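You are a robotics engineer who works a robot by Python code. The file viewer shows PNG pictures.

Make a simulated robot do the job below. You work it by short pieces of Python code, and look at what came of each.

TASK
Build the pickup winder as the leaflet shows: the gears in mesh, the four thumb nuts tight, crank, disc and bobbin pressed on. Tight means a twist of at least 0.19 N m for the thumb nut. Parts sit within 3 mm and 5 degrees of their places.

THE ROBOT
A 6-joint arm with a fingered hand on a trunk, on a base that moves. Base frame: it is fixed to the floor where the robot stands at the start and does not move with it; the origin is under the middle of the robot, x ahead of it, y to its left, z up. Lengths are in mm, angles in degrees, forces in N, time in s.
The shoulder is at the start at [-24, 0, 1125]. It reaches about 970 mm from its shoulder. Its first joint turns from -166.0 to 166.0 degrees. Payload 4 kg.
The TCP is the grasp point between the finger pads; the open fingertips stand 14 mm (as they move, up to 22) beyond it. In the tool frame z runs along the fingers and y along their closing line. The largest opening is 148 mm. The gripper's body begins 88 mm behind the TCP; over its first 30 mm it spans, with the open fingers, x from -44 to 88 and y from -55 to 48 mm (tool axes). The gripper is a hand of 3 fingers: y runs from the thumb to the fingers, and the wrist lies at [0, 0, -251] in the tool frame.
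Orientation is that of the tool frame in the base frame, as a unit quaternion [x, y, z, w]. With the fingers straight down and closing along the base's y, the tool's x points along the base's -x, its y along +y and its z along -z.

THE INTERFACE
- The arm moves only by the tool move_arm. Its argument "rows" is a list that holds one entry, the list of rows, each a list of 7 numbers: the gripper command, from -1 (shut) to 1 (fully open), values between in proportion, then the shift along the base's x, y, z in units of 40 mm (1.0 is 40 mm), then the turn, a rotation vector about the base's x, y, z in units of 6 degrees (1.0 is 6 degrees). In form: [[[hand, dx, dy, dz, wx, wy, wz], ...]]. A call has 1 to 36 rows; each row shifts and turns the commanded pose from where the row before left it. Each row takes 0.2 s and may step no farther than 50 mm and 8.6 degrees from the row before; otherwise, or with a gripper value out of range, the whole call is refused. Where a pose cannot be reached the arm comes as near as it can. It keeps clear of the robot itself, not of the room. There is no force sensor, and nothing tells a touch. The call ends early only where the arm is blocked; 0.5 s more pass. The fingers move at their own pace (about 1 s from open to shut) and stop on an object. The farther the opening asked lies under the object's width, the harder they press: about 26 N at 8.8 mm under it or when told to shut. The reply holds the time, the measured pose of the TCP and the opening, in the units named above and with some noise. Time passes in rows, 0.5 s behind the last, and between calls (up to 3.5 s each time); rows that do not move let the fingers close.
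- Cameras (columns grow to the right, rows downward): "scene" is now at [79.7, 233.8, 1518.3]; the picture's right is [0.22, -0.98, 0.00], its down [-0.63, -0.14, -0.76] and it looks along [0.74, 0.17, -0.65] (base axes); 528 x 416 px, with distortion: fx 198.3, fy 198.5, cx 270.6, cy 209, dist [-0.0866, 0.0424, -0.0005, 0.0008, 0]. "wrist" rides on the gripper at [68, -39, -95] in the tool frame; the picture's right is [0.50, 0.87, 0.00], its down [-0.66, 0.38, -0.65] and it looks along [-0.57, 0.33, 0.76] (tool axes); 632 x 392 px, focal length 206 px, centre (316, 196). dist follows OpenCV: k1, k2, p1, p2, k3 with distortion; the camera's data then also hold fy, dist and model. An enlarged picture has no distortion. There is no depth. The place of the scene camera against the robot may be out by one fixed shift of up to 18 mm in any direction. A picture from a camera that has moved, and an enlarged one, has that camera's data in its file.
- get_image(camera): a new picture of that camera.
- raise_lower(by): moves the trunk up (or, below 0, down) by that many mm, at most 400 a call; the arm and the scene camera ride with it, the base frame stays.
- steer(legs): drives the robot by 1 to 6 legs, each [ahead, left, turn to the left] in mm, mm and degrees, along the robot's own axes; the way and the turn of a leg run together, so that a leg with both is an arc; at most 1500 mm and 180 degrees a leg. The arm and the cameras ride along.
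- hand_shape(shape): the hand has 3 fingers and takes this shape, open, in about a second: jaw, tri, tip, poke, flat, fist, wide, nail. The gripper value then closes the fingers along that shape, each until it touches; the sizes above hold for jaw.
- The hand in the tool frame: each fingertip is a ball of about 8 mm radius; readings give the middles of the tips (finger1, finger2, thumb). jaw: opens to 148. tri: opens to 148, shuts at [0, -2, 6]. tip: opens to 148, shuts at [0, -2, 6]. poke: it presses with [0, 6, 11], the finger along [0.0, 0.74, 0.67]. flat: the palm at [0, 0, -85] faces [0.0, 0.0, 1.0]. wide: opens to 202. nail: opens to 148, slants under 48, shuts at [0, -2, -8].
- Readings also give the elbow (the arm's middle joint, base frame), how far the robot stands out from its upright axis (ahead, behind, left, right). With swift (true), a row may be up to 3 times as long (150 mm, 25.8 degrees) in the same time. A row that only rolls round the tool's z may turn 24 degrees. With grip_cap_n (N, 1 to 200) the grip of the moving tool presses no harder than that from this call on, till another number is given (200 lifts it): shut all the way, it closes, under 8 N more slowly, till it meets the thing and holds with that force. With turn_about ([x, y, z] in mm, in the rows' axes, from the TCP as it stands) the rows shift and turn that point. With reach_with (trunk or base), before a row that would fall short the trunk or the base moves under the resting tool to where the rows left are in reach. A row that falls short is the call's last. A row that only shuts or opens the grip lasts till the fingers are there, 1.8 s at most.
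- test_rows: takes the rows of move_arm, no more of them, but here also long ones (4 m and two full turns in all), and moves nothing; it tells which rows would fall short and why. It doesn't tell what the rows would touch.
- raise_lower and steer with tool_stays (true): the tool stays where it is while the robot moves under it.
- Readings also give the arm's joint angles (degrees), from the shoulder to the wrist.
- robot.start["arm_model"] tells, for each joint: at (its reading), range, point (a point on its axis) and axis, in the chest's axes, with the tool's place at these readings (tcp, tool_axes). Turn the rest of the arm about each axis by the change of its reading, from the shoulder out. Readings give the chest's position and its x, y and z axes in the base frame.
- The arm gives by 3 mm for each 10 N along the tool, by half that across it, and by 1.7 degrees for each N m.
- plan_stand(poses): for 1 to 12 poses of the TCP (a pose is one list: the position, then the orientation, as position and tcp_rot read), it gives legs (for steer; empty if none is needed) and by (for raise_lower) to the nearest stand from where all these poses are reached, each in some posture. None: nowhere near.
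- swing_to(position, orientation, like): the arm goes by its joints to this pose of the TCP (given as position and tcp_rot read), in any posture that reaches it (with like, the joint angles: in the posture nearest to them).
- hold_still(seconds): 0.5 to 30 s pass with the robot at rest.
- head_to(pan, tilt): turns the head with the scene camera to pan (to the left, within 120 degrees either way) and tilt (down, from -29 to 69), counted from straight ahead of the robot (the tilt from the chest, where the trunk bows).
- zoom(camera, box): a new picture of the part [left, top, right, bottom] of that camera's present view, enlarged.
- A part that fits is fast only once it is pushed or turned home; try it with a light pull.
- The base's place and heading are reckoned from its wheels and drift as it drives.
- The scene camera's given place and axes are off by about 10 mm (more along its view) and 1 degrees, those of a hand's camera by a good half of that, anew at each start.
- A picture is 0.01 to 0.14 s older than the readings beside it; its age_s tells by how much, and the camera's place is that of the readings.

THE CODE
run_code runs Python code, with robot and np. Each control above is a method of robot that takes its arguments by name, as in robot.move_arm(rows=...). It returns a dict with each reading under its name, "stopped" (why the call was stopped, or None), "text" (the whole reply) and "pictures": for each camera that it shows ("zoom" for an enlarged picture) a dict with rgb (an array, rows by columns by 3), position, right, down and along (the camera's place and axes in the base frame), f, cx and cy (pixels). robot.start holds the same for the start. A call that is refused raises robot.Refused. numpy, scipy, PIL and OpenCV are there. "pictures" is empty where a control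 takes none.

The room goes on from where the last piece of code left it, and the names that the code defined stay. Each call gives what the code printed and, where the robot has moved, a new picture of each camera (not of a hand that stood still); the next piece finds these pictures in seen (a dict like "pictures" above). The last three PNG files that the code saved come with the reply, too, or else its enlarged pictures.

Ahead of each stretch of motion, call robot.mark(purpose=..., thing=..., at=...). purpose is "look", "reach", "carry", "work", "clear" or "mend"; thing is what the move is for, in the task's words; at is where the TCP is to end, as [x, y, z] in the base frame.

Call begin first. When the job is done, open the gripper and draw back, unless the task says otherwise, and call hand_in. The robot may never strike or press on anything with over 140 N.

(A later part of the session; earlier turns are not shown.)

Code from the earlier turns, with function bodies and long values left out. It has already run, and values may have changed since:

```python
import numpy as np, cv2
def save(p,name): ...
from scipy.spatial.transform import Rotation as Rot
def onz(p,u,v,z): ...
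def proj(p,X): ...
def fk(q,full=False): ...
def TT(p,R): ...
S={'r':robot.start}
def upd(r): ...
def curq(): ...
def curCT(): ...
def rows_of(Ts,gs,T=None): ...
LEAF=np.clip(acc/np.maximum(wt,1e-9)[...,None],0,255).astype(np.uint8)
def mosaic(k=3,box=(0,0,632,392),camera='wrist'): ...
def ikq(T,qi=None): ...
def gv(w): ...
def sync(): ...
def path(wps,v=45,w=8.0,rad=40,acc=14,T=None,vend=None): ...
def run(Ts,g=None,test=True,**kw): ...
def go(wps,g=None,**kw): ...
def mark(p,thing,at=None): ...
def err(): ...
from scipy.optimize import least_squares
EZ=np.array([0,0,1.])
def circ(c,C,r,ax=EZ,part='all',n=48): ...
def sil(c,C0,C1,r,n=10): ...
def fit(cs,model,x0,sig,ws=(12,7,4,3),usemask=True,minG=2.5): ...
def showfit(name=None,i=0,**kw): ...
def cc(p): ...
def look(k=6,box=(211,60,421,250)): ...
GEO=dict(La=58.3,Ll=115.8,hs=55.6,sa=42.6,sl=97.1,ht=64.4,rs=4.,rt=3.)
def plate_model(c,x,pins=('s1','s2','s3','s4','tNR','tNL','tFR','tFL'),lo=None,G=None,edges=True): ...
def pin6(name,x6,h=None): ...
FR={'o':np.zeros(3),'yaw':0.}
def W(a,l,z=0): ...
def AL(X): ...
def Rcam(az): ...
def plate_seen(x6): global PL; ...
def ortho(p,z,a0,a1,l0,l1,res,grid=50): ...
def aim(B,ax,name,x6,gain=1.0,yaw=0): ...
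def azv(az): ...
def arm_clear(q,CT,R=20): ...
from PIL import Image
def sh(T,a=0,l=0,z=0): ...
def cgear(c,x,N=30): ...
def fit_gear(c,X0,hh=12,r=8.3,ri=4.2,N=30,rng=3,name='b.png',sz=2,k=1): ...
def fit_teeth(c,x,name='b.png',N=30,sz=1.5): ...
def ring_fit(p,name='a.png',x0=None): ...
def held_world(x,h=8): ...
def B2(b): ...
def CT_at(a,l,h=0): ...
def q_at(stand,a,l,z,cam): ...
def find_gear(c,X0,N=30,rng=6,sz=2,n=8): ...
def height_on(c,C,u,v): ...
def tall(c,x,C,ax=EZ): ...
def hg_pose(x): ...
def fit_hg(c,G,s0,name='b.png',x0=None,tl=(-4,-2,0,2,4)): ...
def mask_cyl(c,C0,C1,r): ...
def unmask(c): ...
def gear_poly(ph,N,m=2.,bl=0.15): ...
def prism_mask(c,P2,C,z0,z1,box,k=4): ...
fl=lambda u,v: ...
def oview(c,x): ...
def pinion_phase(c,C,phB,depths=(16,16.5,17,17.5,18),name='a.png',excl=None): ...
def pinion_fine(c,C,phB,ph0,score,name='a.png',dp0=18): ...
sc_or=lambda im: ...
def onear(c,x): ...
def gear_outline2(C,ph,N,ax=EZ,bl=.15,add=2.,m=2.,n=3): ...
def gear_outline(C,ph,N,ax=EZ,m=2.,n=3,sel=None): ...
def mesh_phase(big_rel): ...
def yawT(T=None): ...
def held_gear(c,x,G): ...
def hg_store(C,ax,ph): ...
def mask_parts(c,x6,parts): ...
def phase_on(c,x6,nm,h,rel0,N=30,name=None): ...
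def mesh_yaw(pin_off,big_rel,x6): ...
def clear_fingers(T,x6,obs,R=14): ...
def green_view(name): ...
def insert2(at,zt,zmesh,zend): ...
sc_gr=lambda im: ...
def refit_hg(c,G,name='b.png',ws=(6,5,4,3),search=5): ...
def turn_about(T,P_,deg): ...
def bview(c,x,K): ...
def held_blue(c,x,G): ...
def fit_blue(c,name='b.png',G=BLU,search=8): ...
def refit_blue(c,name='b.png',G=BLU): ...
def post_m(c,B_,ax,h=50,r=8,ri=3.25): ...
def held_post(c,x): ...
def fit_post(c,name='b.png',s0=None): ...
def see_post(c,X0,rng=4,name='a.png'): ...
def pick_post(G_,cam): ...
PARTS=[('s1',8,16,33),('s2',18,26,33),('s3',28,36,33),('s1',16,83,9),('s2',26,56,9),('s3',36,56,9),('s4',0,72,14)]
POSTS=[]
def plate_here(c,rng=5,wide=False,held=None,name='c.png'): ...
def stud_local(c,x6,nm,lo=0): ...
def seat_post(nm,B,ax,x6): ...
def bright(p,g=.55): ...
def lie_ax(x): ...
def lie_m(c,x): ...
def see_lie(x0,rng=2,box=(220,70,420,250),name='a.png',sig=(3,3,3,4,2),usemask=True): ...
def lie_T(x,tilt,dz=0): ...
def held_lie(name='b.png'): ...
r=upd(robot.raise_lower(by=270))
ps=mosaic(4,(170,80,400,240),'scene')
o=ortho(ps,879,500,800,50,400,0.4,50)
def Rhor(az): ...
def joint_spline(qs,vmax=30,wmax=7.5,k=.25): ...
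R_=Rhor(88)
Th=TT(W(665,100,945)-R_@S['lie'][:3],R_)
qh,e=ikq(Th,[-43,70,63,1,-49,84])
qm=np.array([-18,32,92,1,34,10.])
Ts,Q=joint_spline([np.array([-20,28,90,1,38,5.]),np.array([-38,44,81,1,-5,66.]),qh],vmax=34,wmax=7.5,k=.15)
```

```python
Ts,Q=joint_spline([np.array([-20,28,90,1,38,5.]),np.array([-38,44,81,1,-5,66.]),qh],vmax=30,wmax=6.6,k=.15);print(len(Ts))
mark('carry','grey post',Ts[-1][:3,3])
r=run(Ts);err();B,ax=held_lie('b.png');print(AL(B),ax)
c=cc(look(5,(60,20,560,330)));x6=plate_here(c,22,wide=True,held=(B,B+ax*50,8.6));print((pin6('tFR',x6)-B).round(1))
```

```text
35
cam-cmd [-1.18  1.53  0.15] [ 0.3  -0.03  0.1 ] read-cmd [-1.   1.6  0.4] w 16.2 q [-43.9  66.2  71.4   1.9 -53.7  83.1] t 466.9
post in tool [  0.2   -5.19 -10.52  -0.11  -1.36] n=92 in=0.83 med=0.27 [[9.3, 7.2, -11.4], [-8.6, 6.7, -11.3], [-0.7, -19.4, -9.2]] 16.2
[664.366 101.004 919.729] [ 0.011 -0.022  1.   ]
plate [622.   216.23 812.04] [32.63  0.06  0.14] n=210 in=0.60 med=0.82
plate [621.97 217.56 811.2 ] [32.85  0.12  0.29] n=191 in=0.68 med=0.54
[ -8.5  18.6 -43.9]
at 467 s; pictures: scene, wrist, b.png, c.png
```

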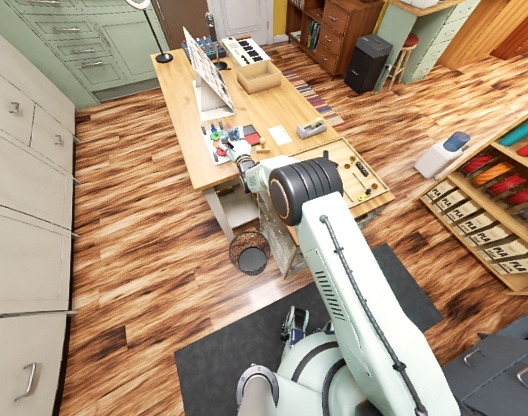

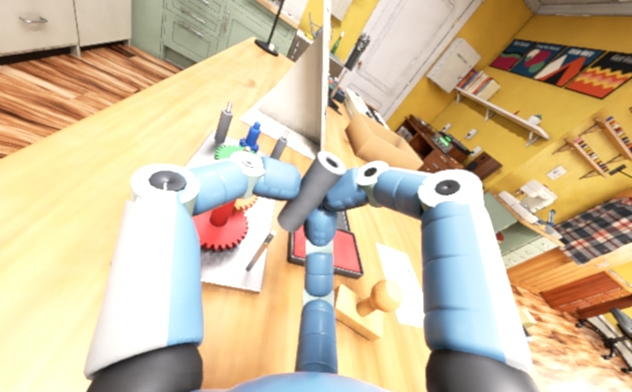

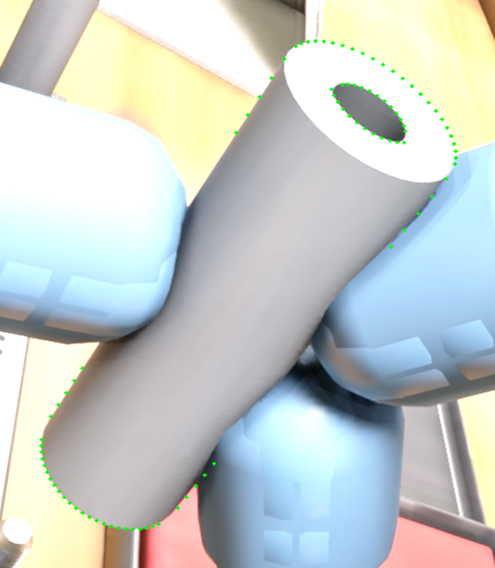

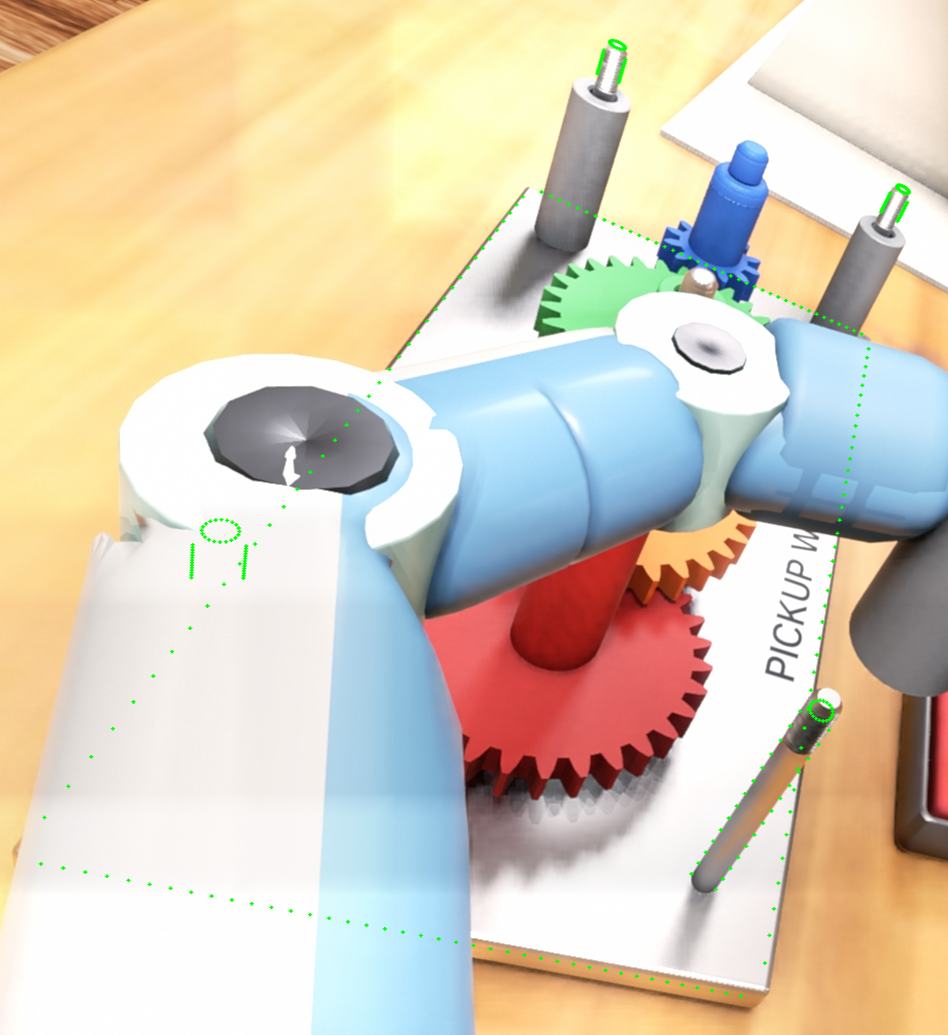

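```python
print(GEO)
off=proj(c,pin6('tFR',x6)[None])[0]-[821,710];print(off)
pts=[('tFR',None,(828,698)),('tFR',0,(705,882)),('tNL',None,(616,47)),('tFL',None,(901,191))]
def rs_(x):
    P=[pin6(n,x) if h is None else pin6(n,x,h) for n,h,_ in pts];return np.r_[(proj(c,np.array(P))-off-np.array([u for _,_,u in pts])).ravel(),x[4:]*2]
x6p=least_squares(rs_,x6).x;print(AL(x6p[:3]),x6p[3:],rs_(x6p).round(1))
```

```text
{'La': 58.3, 'Ll': 116, 'hs': 56, 'sa': 42.6, 'sl': 97.05, 'ht': 65.1, 'rs': 3.87, 'rt': 2.83, 'rtop': 2.3, 'rttop': 1.97}
[236.036 365.078]
[622.28  218.089 811.156] [33.033 -0.683  0.161] [ 0.2  0.3 -0.3 -0.1  0.4  0.6 -0.3 -1.1 -1.4  0.3]
at 467 s; pictures: none, as the robot has not moved
```

```python
def plate_side(c,x0,held=None,name='c.png'):
    unmask(c)
    if held is not None:mask_cyl(c,*held)
    mask_parts(c,x0,PARTS+[(k,0,50,9) for k in POSTS])
    m=lambda c,x:plate_model(c,x,pins=('tNL','tFL','tFR'),lo={k:52 for k in POSTS})+[circ(c,pin6('tFR',x,0),GEO['rt'],EZ,(-70,70),20)]+[sil(c,pin6(k,x,3),pin6(k,x,48),8,10) for k in ('tNL','tFL')][:0]
    x=fit(c,m,x0,[2,2,2,.5,.5,.5],ws=(6,4,3),minG=1.5);print('plate',AL(x[:3]).round(2),x[3:].round(2),S['q'],S['sd'].round(2),'stud',AL(pin6('tFR',x)).round(2))
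    if name:showfit(name,k=1.5 if False else 1)
    return x
x6=plate_side(c,x6p,(B,B+ax*50,8.6));print((pin6('tFR',x6)-B).round(1))
```

```text
plate [622.11 218.78 811.41] [33.07 -0.42  0.41] n=210 in=0.90 med=0.32 [0.1  0.17 0.16 0.03 0.04 0.05] stud [667.55 123.3  876.9 ]
[ -9.   20.6 -42.8]
at 467 s; pictures: c.png
```

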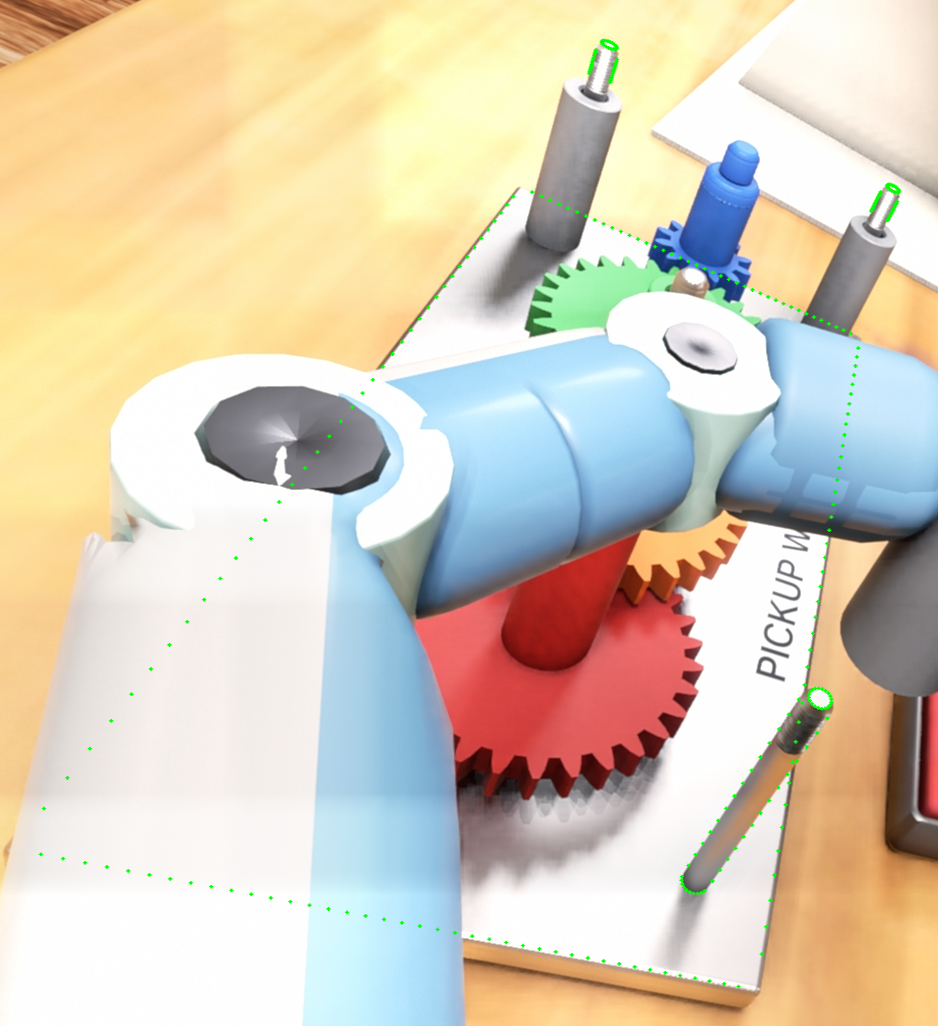

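```python
plate_seen(x6)
at,tg=aim(B,ax,'tFR',x6,1.0);zt=pin6('tFR',x6)[2]
Tf=at(zt-23);print('lower PIP',AL((Tf@[-53,31,-46,1])[:3]).round(0),'thumb PIP',AL((Tf@[0,-62,-46,1])[:3]).round(0))
pw=robot.get_image(camera='wrist')['pictures']['wrist'];pw['Tc']=S['cmd'].copy();cw=cc(pw);print('pad corners',[AL(onz(cw,*uv,801.5)).round(0) for uv in ((289,262),(361,278))])
mark('carry','grey post',Tf[:3,3])
r=go([at(zt+22),at(zt+8)],v=10,acc=3,rad=10);err()
B,ax=held_lie('b.png')
c=cc(look(6,(190,70,400,310)));x6=plate_side(c,x6,(B,B+ax*50,8.6));at,tg=aim(B,ax,'tFR',x6,0.8);print((tg-B).round(2),ax)
```

```text
lower PIP [710.  87. 826.] thumb PIP [617.  93. 880.]
pad corners [array([722., 150., 802.]), array([832., 155., 802.])]
cam-cmd [-0.46  3.24  1.56] [0.53 0.18 0.11] read-cmd [-0.4  2.3 -0.5] w 16.2 q [-43.3  72.8  60.9   1.5 -48.3  84. ] t 468.7
post in tool [  0.18  -5.18 -10.48  -0.06  -1.34] n=92 in=0.83 med=0.31 [[9.3, 7.2, -11.4], [-8.6, 6.7, -11.3], [-0.7, -19.4, -9.2]] 16.2
plate [630.28 220.49 810.73] [33.04 -0.97  0.52] n=180 in=0.67 med=0.50 [0.05 0.11 0.16 0.02 0.07 0.04] stud [674.67 125.11 877.09]
[-0.5  -0.66 -7.81] [0.003 0.011 1.   ]
at 469 s; pictures: scene, wrist, b.png, c.png
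```

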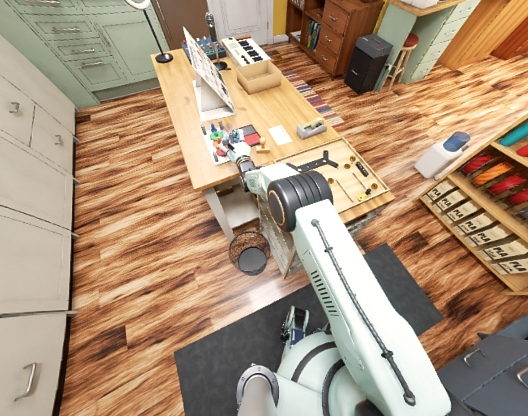

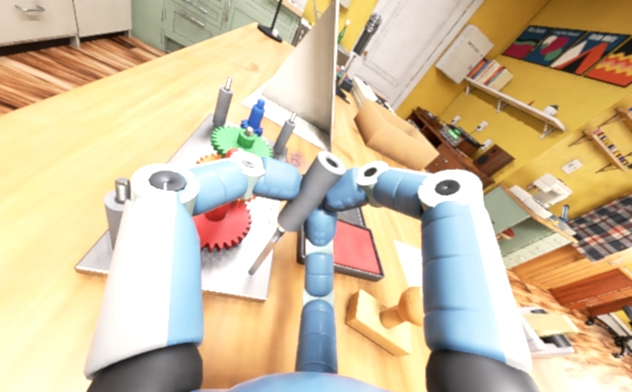

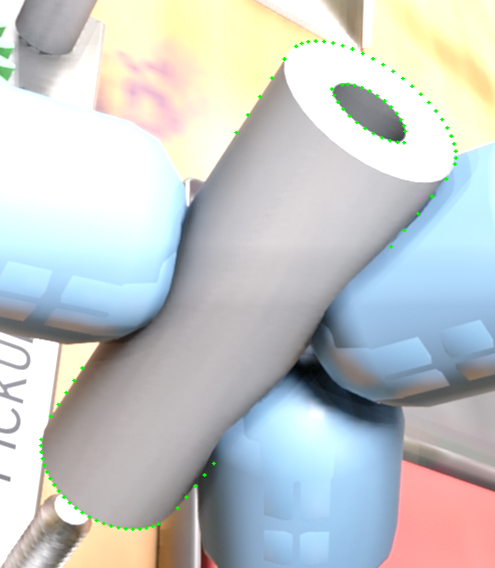

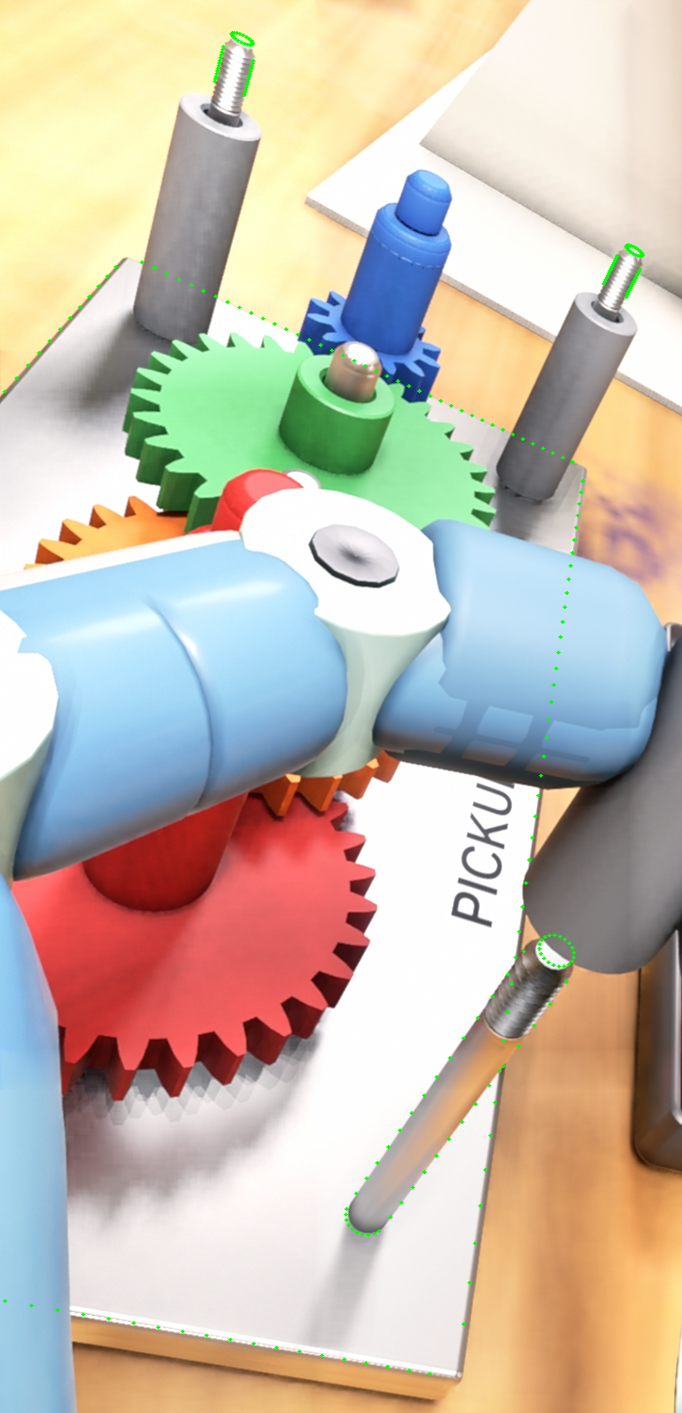

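```python
def plate_side(c,x0,held=None,name='c.png'):
    unmask(c)
    if held is not None:mask_cyl(c,*held)
    mask_parts(c,x0,PARTS)
    m=lambda c,x:plate_model(c,x,pins=('tNL','tFL','tFR','tNR'),lo={k:54 for k in POSTS})+[circ(c,pin6('tFR',x,0),GEO['rt'],EZ,(-70,70),20)]
    x=fit(c,m,x0,[2,2,2,.5,.3,.3],ws=(6,4,3),minG=1.5);print('plate',AL(x[:3]).round(2),x[3:].round(2),S['q'],S['sd'].round(2),'stud',AL(pin6('tFR',x)).round(2))
    if name:showfit(name,k=1)
    return x
xs=[]
for i in range(2):
    c=cc(look(6,(60,65,340,310)));print(c['spread'])
    x0=np.r_[x6[:4],-.4,.3];x6=plate_side(c,x0,(B,B+ax*50,8.6));at,tg=aim(B,ax,'tFR',x6,0.8);print((tg-B).round(2))
```

```text
[0. 0. 0.]
plate [630.49 220.61 809.99] [33.   -0.9   0.24] n=248 in=0.65 med=0.51 [0.04 0.08 0.07 0.01 0.03 0.03] stud [674.51 125.11 876.42]
[-0.66 -0.77 -8.47]
[0. 0. 0.]
plate [630.57 220.97 809.73] [33.04 -0.82  0.22] n=262 in=0.81 med=0.37 [0.03 0.04 0.04 0.01 0.02 0.02] stud [674.64 125.4  876.04]
[-0.71 -0.46 -8.84]
at 469 s; pictures: c.png
```

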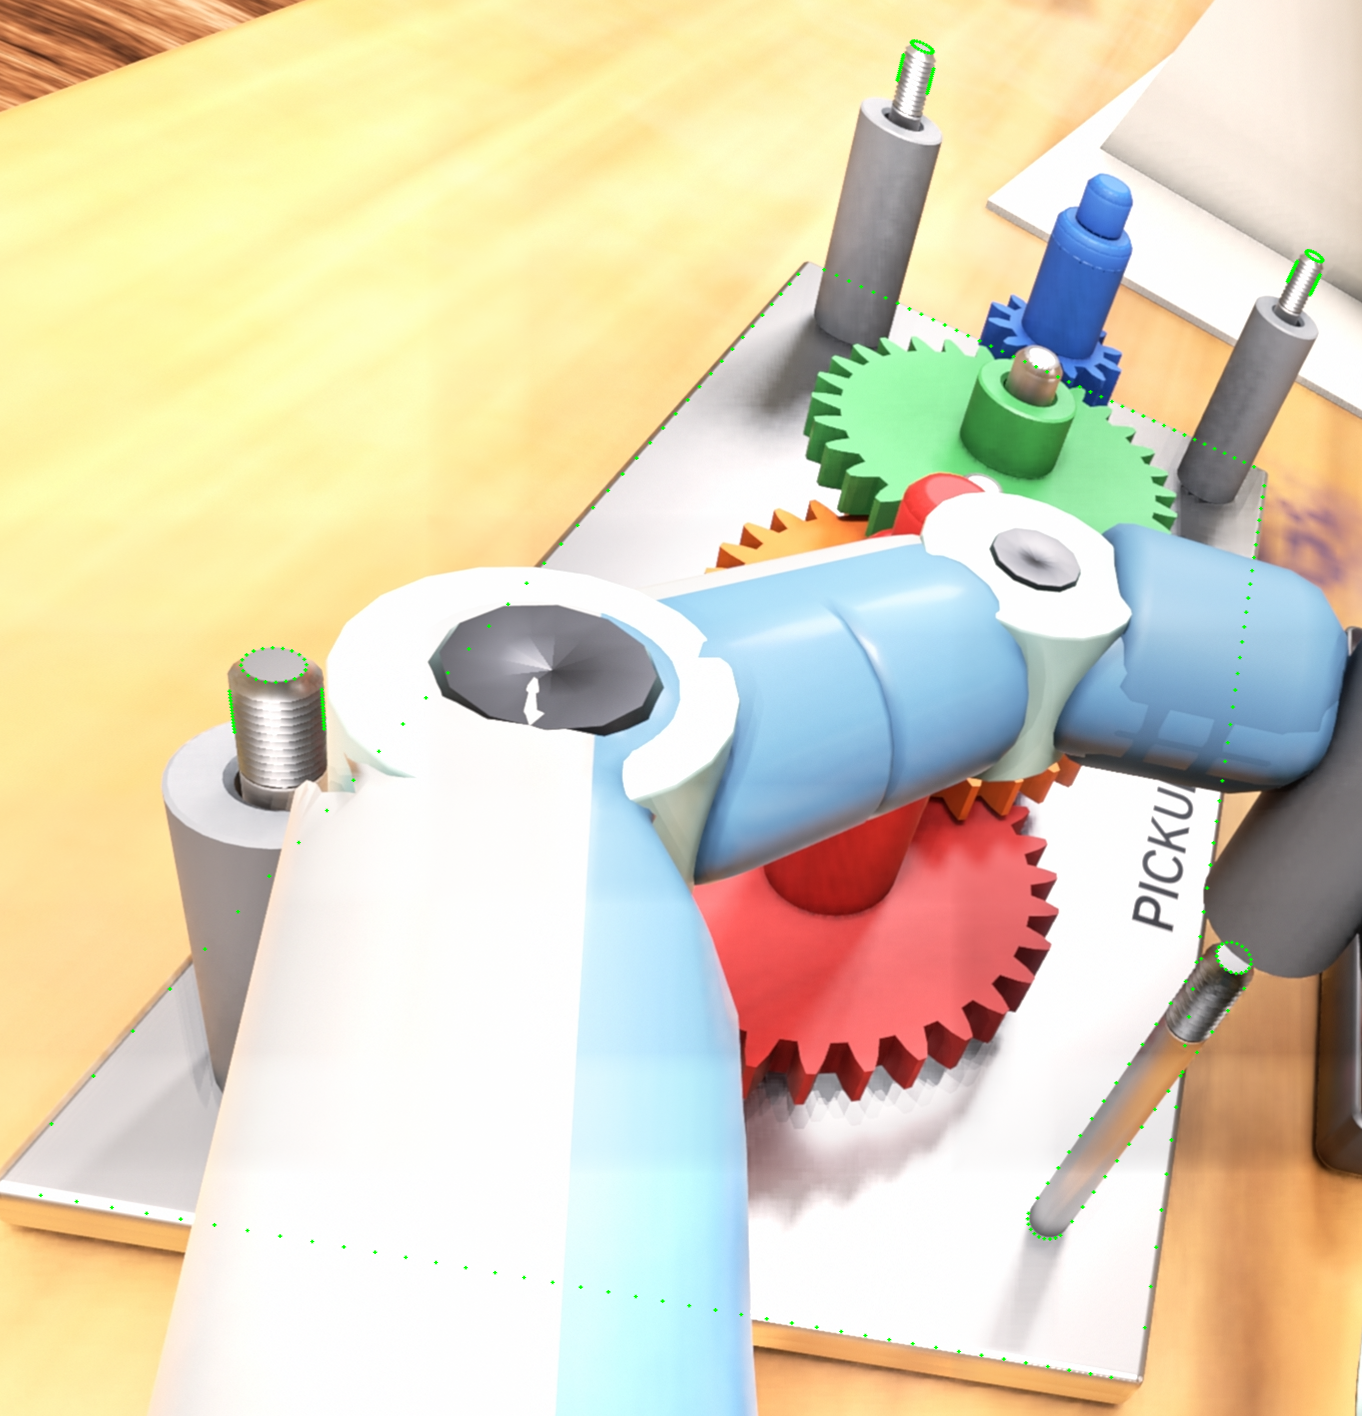

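```python
zt=pin6('tFR',x6)[2];AT=at
Ts=path([at(zt+1.5)],v=3.5,vend=9);Ts+=path([at(zt-8)],v=3,T=Ts[-1]);r=run(Ts);err()
B,ax=held_lie('b.png')
c=cc(look(6,(60,65,340,310)));x6b=plate_side(c,x6,(B,B+ax*50,8.6));at2,tg=aim(B,ax,'tFR',x6b,0.8);print((tg-B).round(2))
```

```text
cam-cmd [-1.48  2.48  0.38] [ 0.15 -0.03  0.08] read-cmd [-1.9  0.7  0.5] w 16.2 q [-43.3  74.9  59.    1.5 -47.9  83.7] t 470.4
post in tool [  0.21  -5.15 -10.55  -0.44  -2.26] n=92 in=0.84 med=0.38 [[9.3, 7.2, -11.4], [-8.6, 6.7, -11.3], [-0.7, -19.4, -9.2]] 16.2
plate [630.46 221.02 810.04] [33.01 -0.75  0.5 ] n=203 in=0.66 med=0.64 [0.04 0.05 0.07 0.02 0.04 0.04] stud [674.8  125.36 876.04]
[ 0.18 -0.58  7.95]
at 470 s; pictures: scene, wrist, b.png, c.png
```

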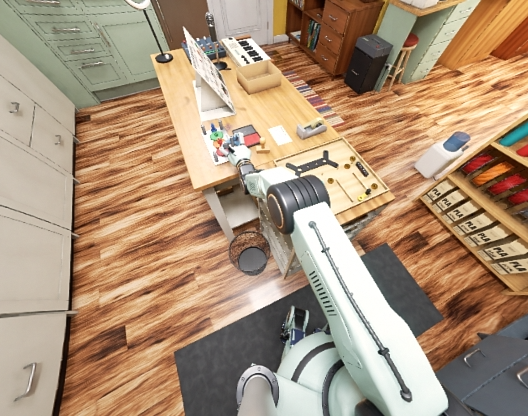

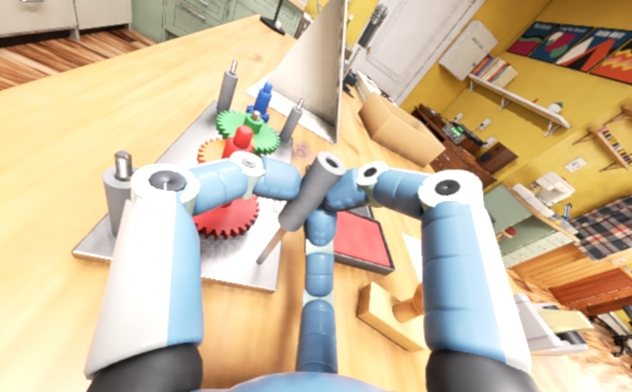

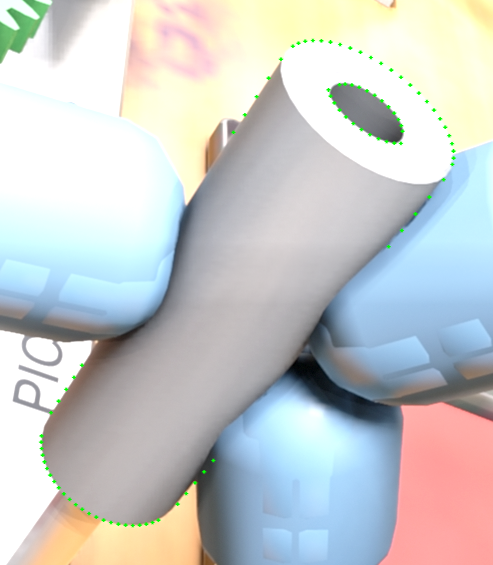

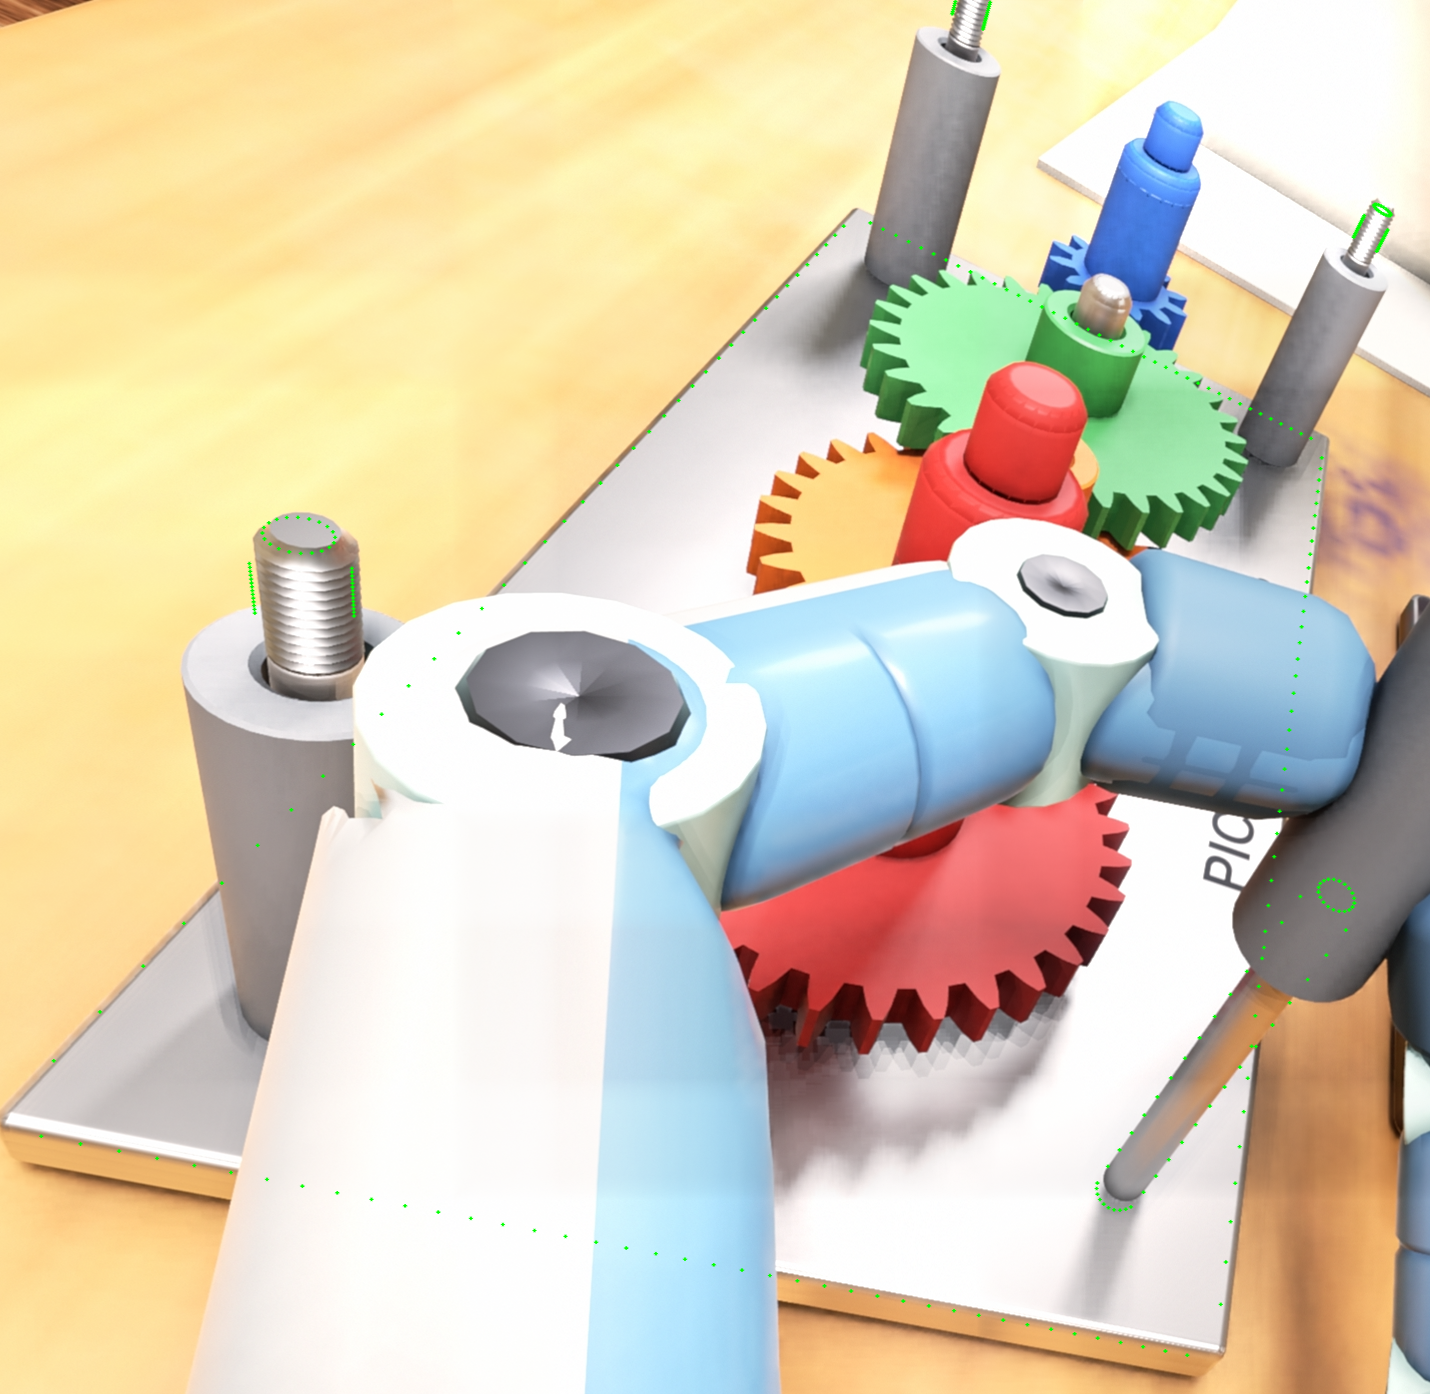

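```python
r=go([AT(zt-25)],v=6,acc=3)
Tq=S['cmd'].copy();Tb=sh(Tq,0,-45,45);mark('clear','grey post',Tb[:3,3])
r=run([Tq,Tq,Tq],[gv(24),gv(32),gv(38)])
pr=robot.get_image(camera='wrist')['pictures']['wrist'];save(pr,'a.png')
r=go([sh(Tq,0,-22,6),Tb],v=20,rad=15);POSTS.append('tFR')
p=look(5,(60,40,400,330));save(p,'b.png');err()
```

```text
cam-cmd [-1.84  0.62  0.75] [ 0.25 -0.01  0.18] read-cmd [-1.9 -0.4  0.4] w 36.0 q [-43.5  65.5  76.6   1.6 -56.   83.8] t 474.6
at 475 s; pictures: scene, wrist, a.png, b.png
```

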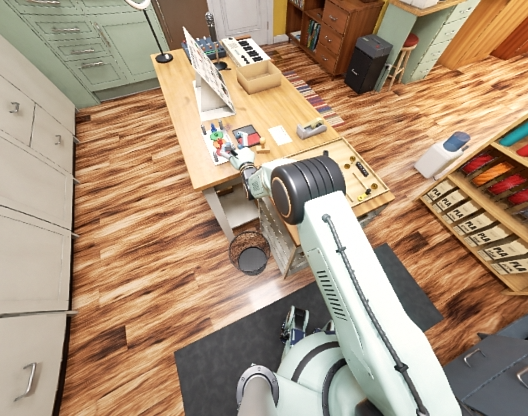

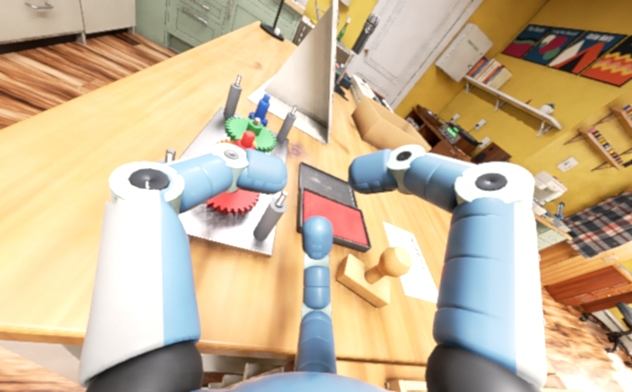

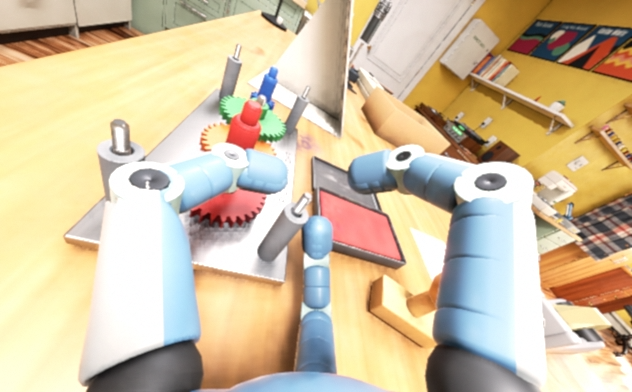

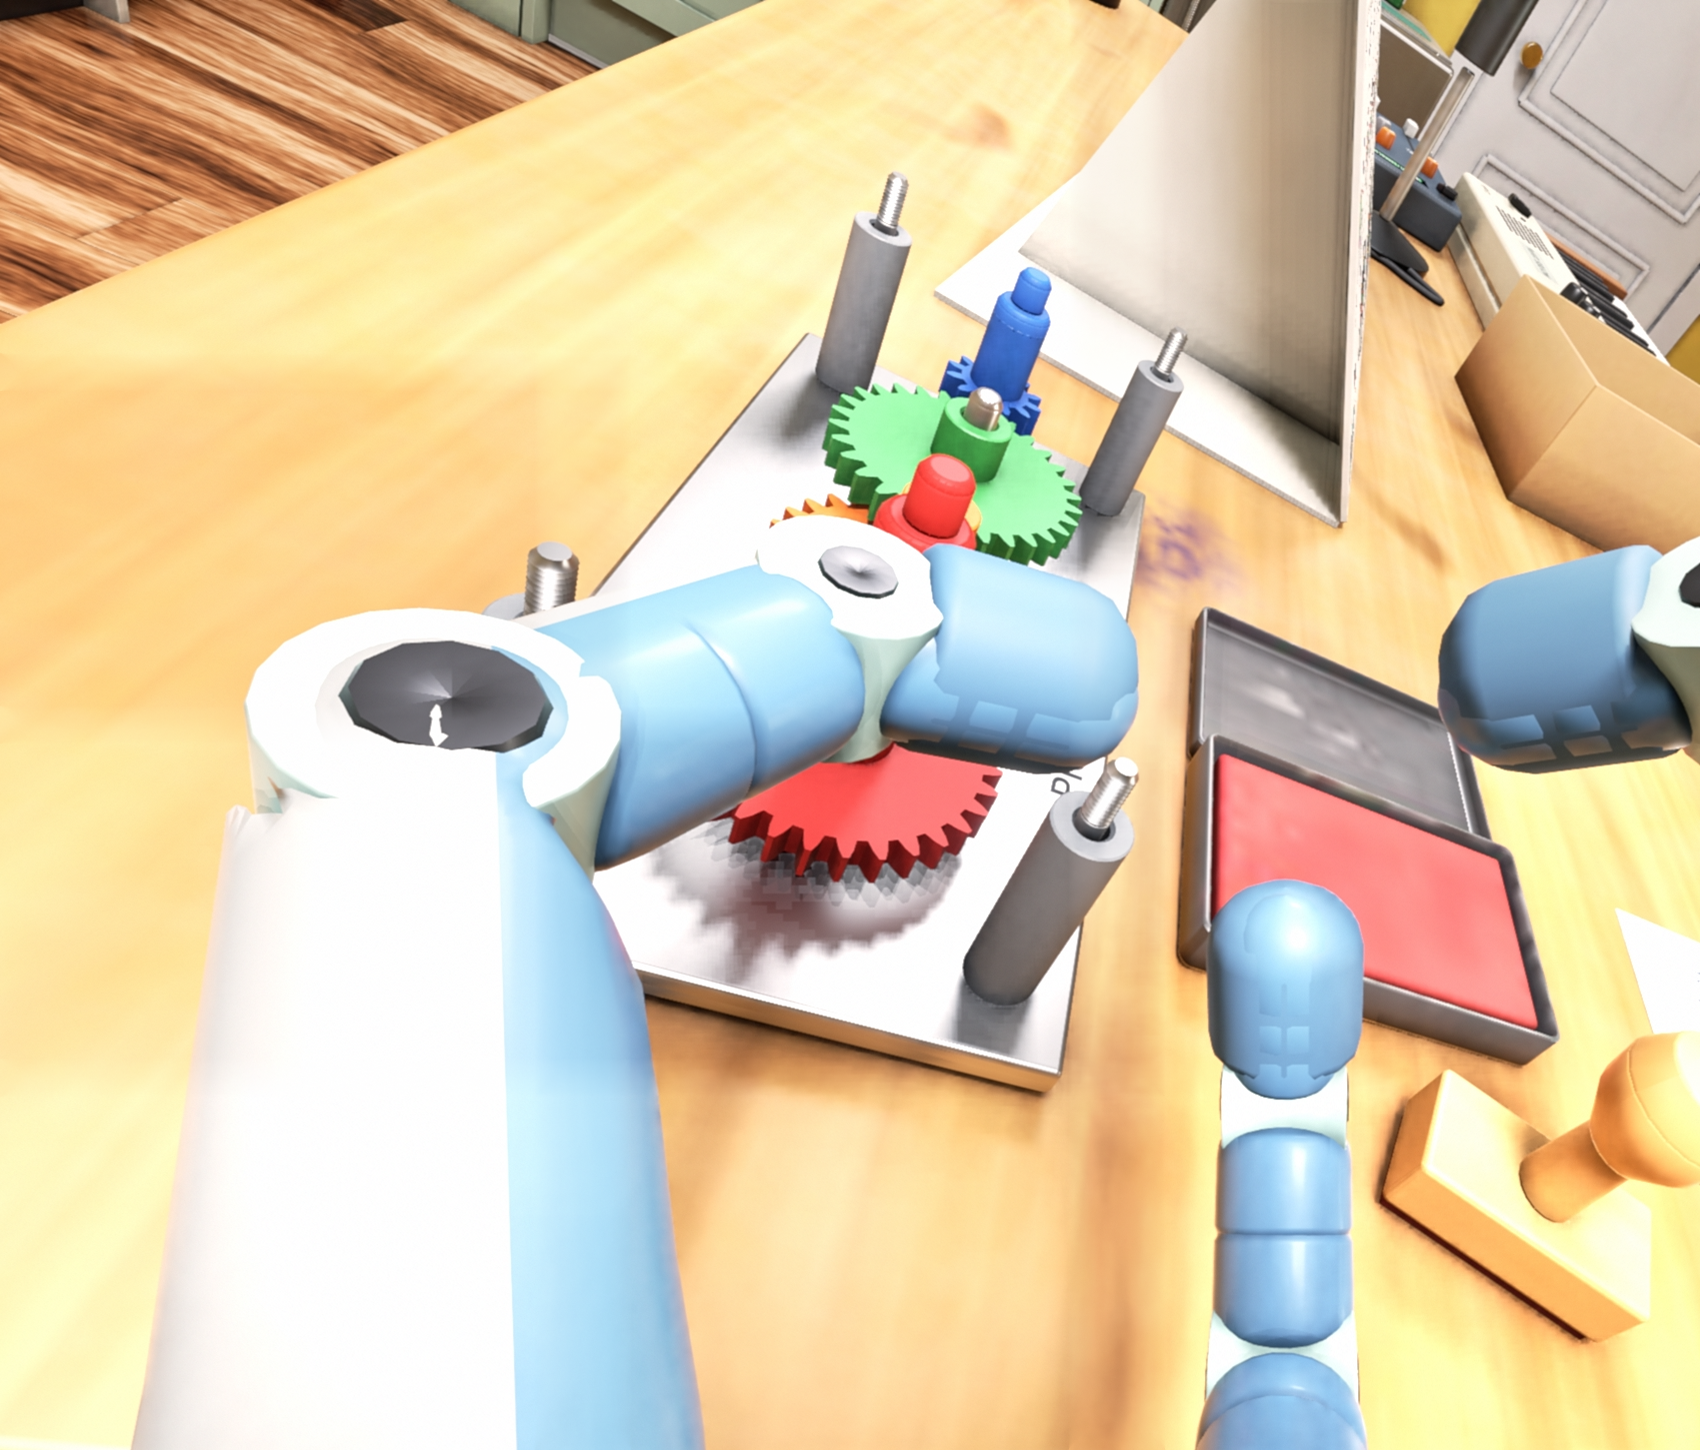

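```python
print(type(LEAF),np.shape(LEAF) if not isinstance(LEAF,dict) else LEAF['rgb'].shape)
b=S['r']['robot x, y, heading'];print('base',AL([b[0],b[1],0]),b[2]-24.8-FR['yaw'])
o=ortho(ps,812.5,820,1210,-340,20,0.3,50);Image.fromarray(o).save('o.png')
for z_ in (806,860,900):
    q,e=ikq(TT(W(967,-73,z_),Rcam(210)),[-20,60,45,0,70,-20]);print(z_,q.round(0),e)
```

```text
<class 'numpy.ndarray'> (1782, 2520, 3)
base [ 688.653 -716.91     0.   ] 45.1817018186428
806 [-21.  89.  -3.  -3.  86. -24.] 5.544929039162047
860 [-21.  74.  18.  -3.  80. -23.] 5.028690927493291
900 [-21.  77.   6.  -3.  89. -24.] 7.976857980485802
at 475 s; pictures: o.png
```

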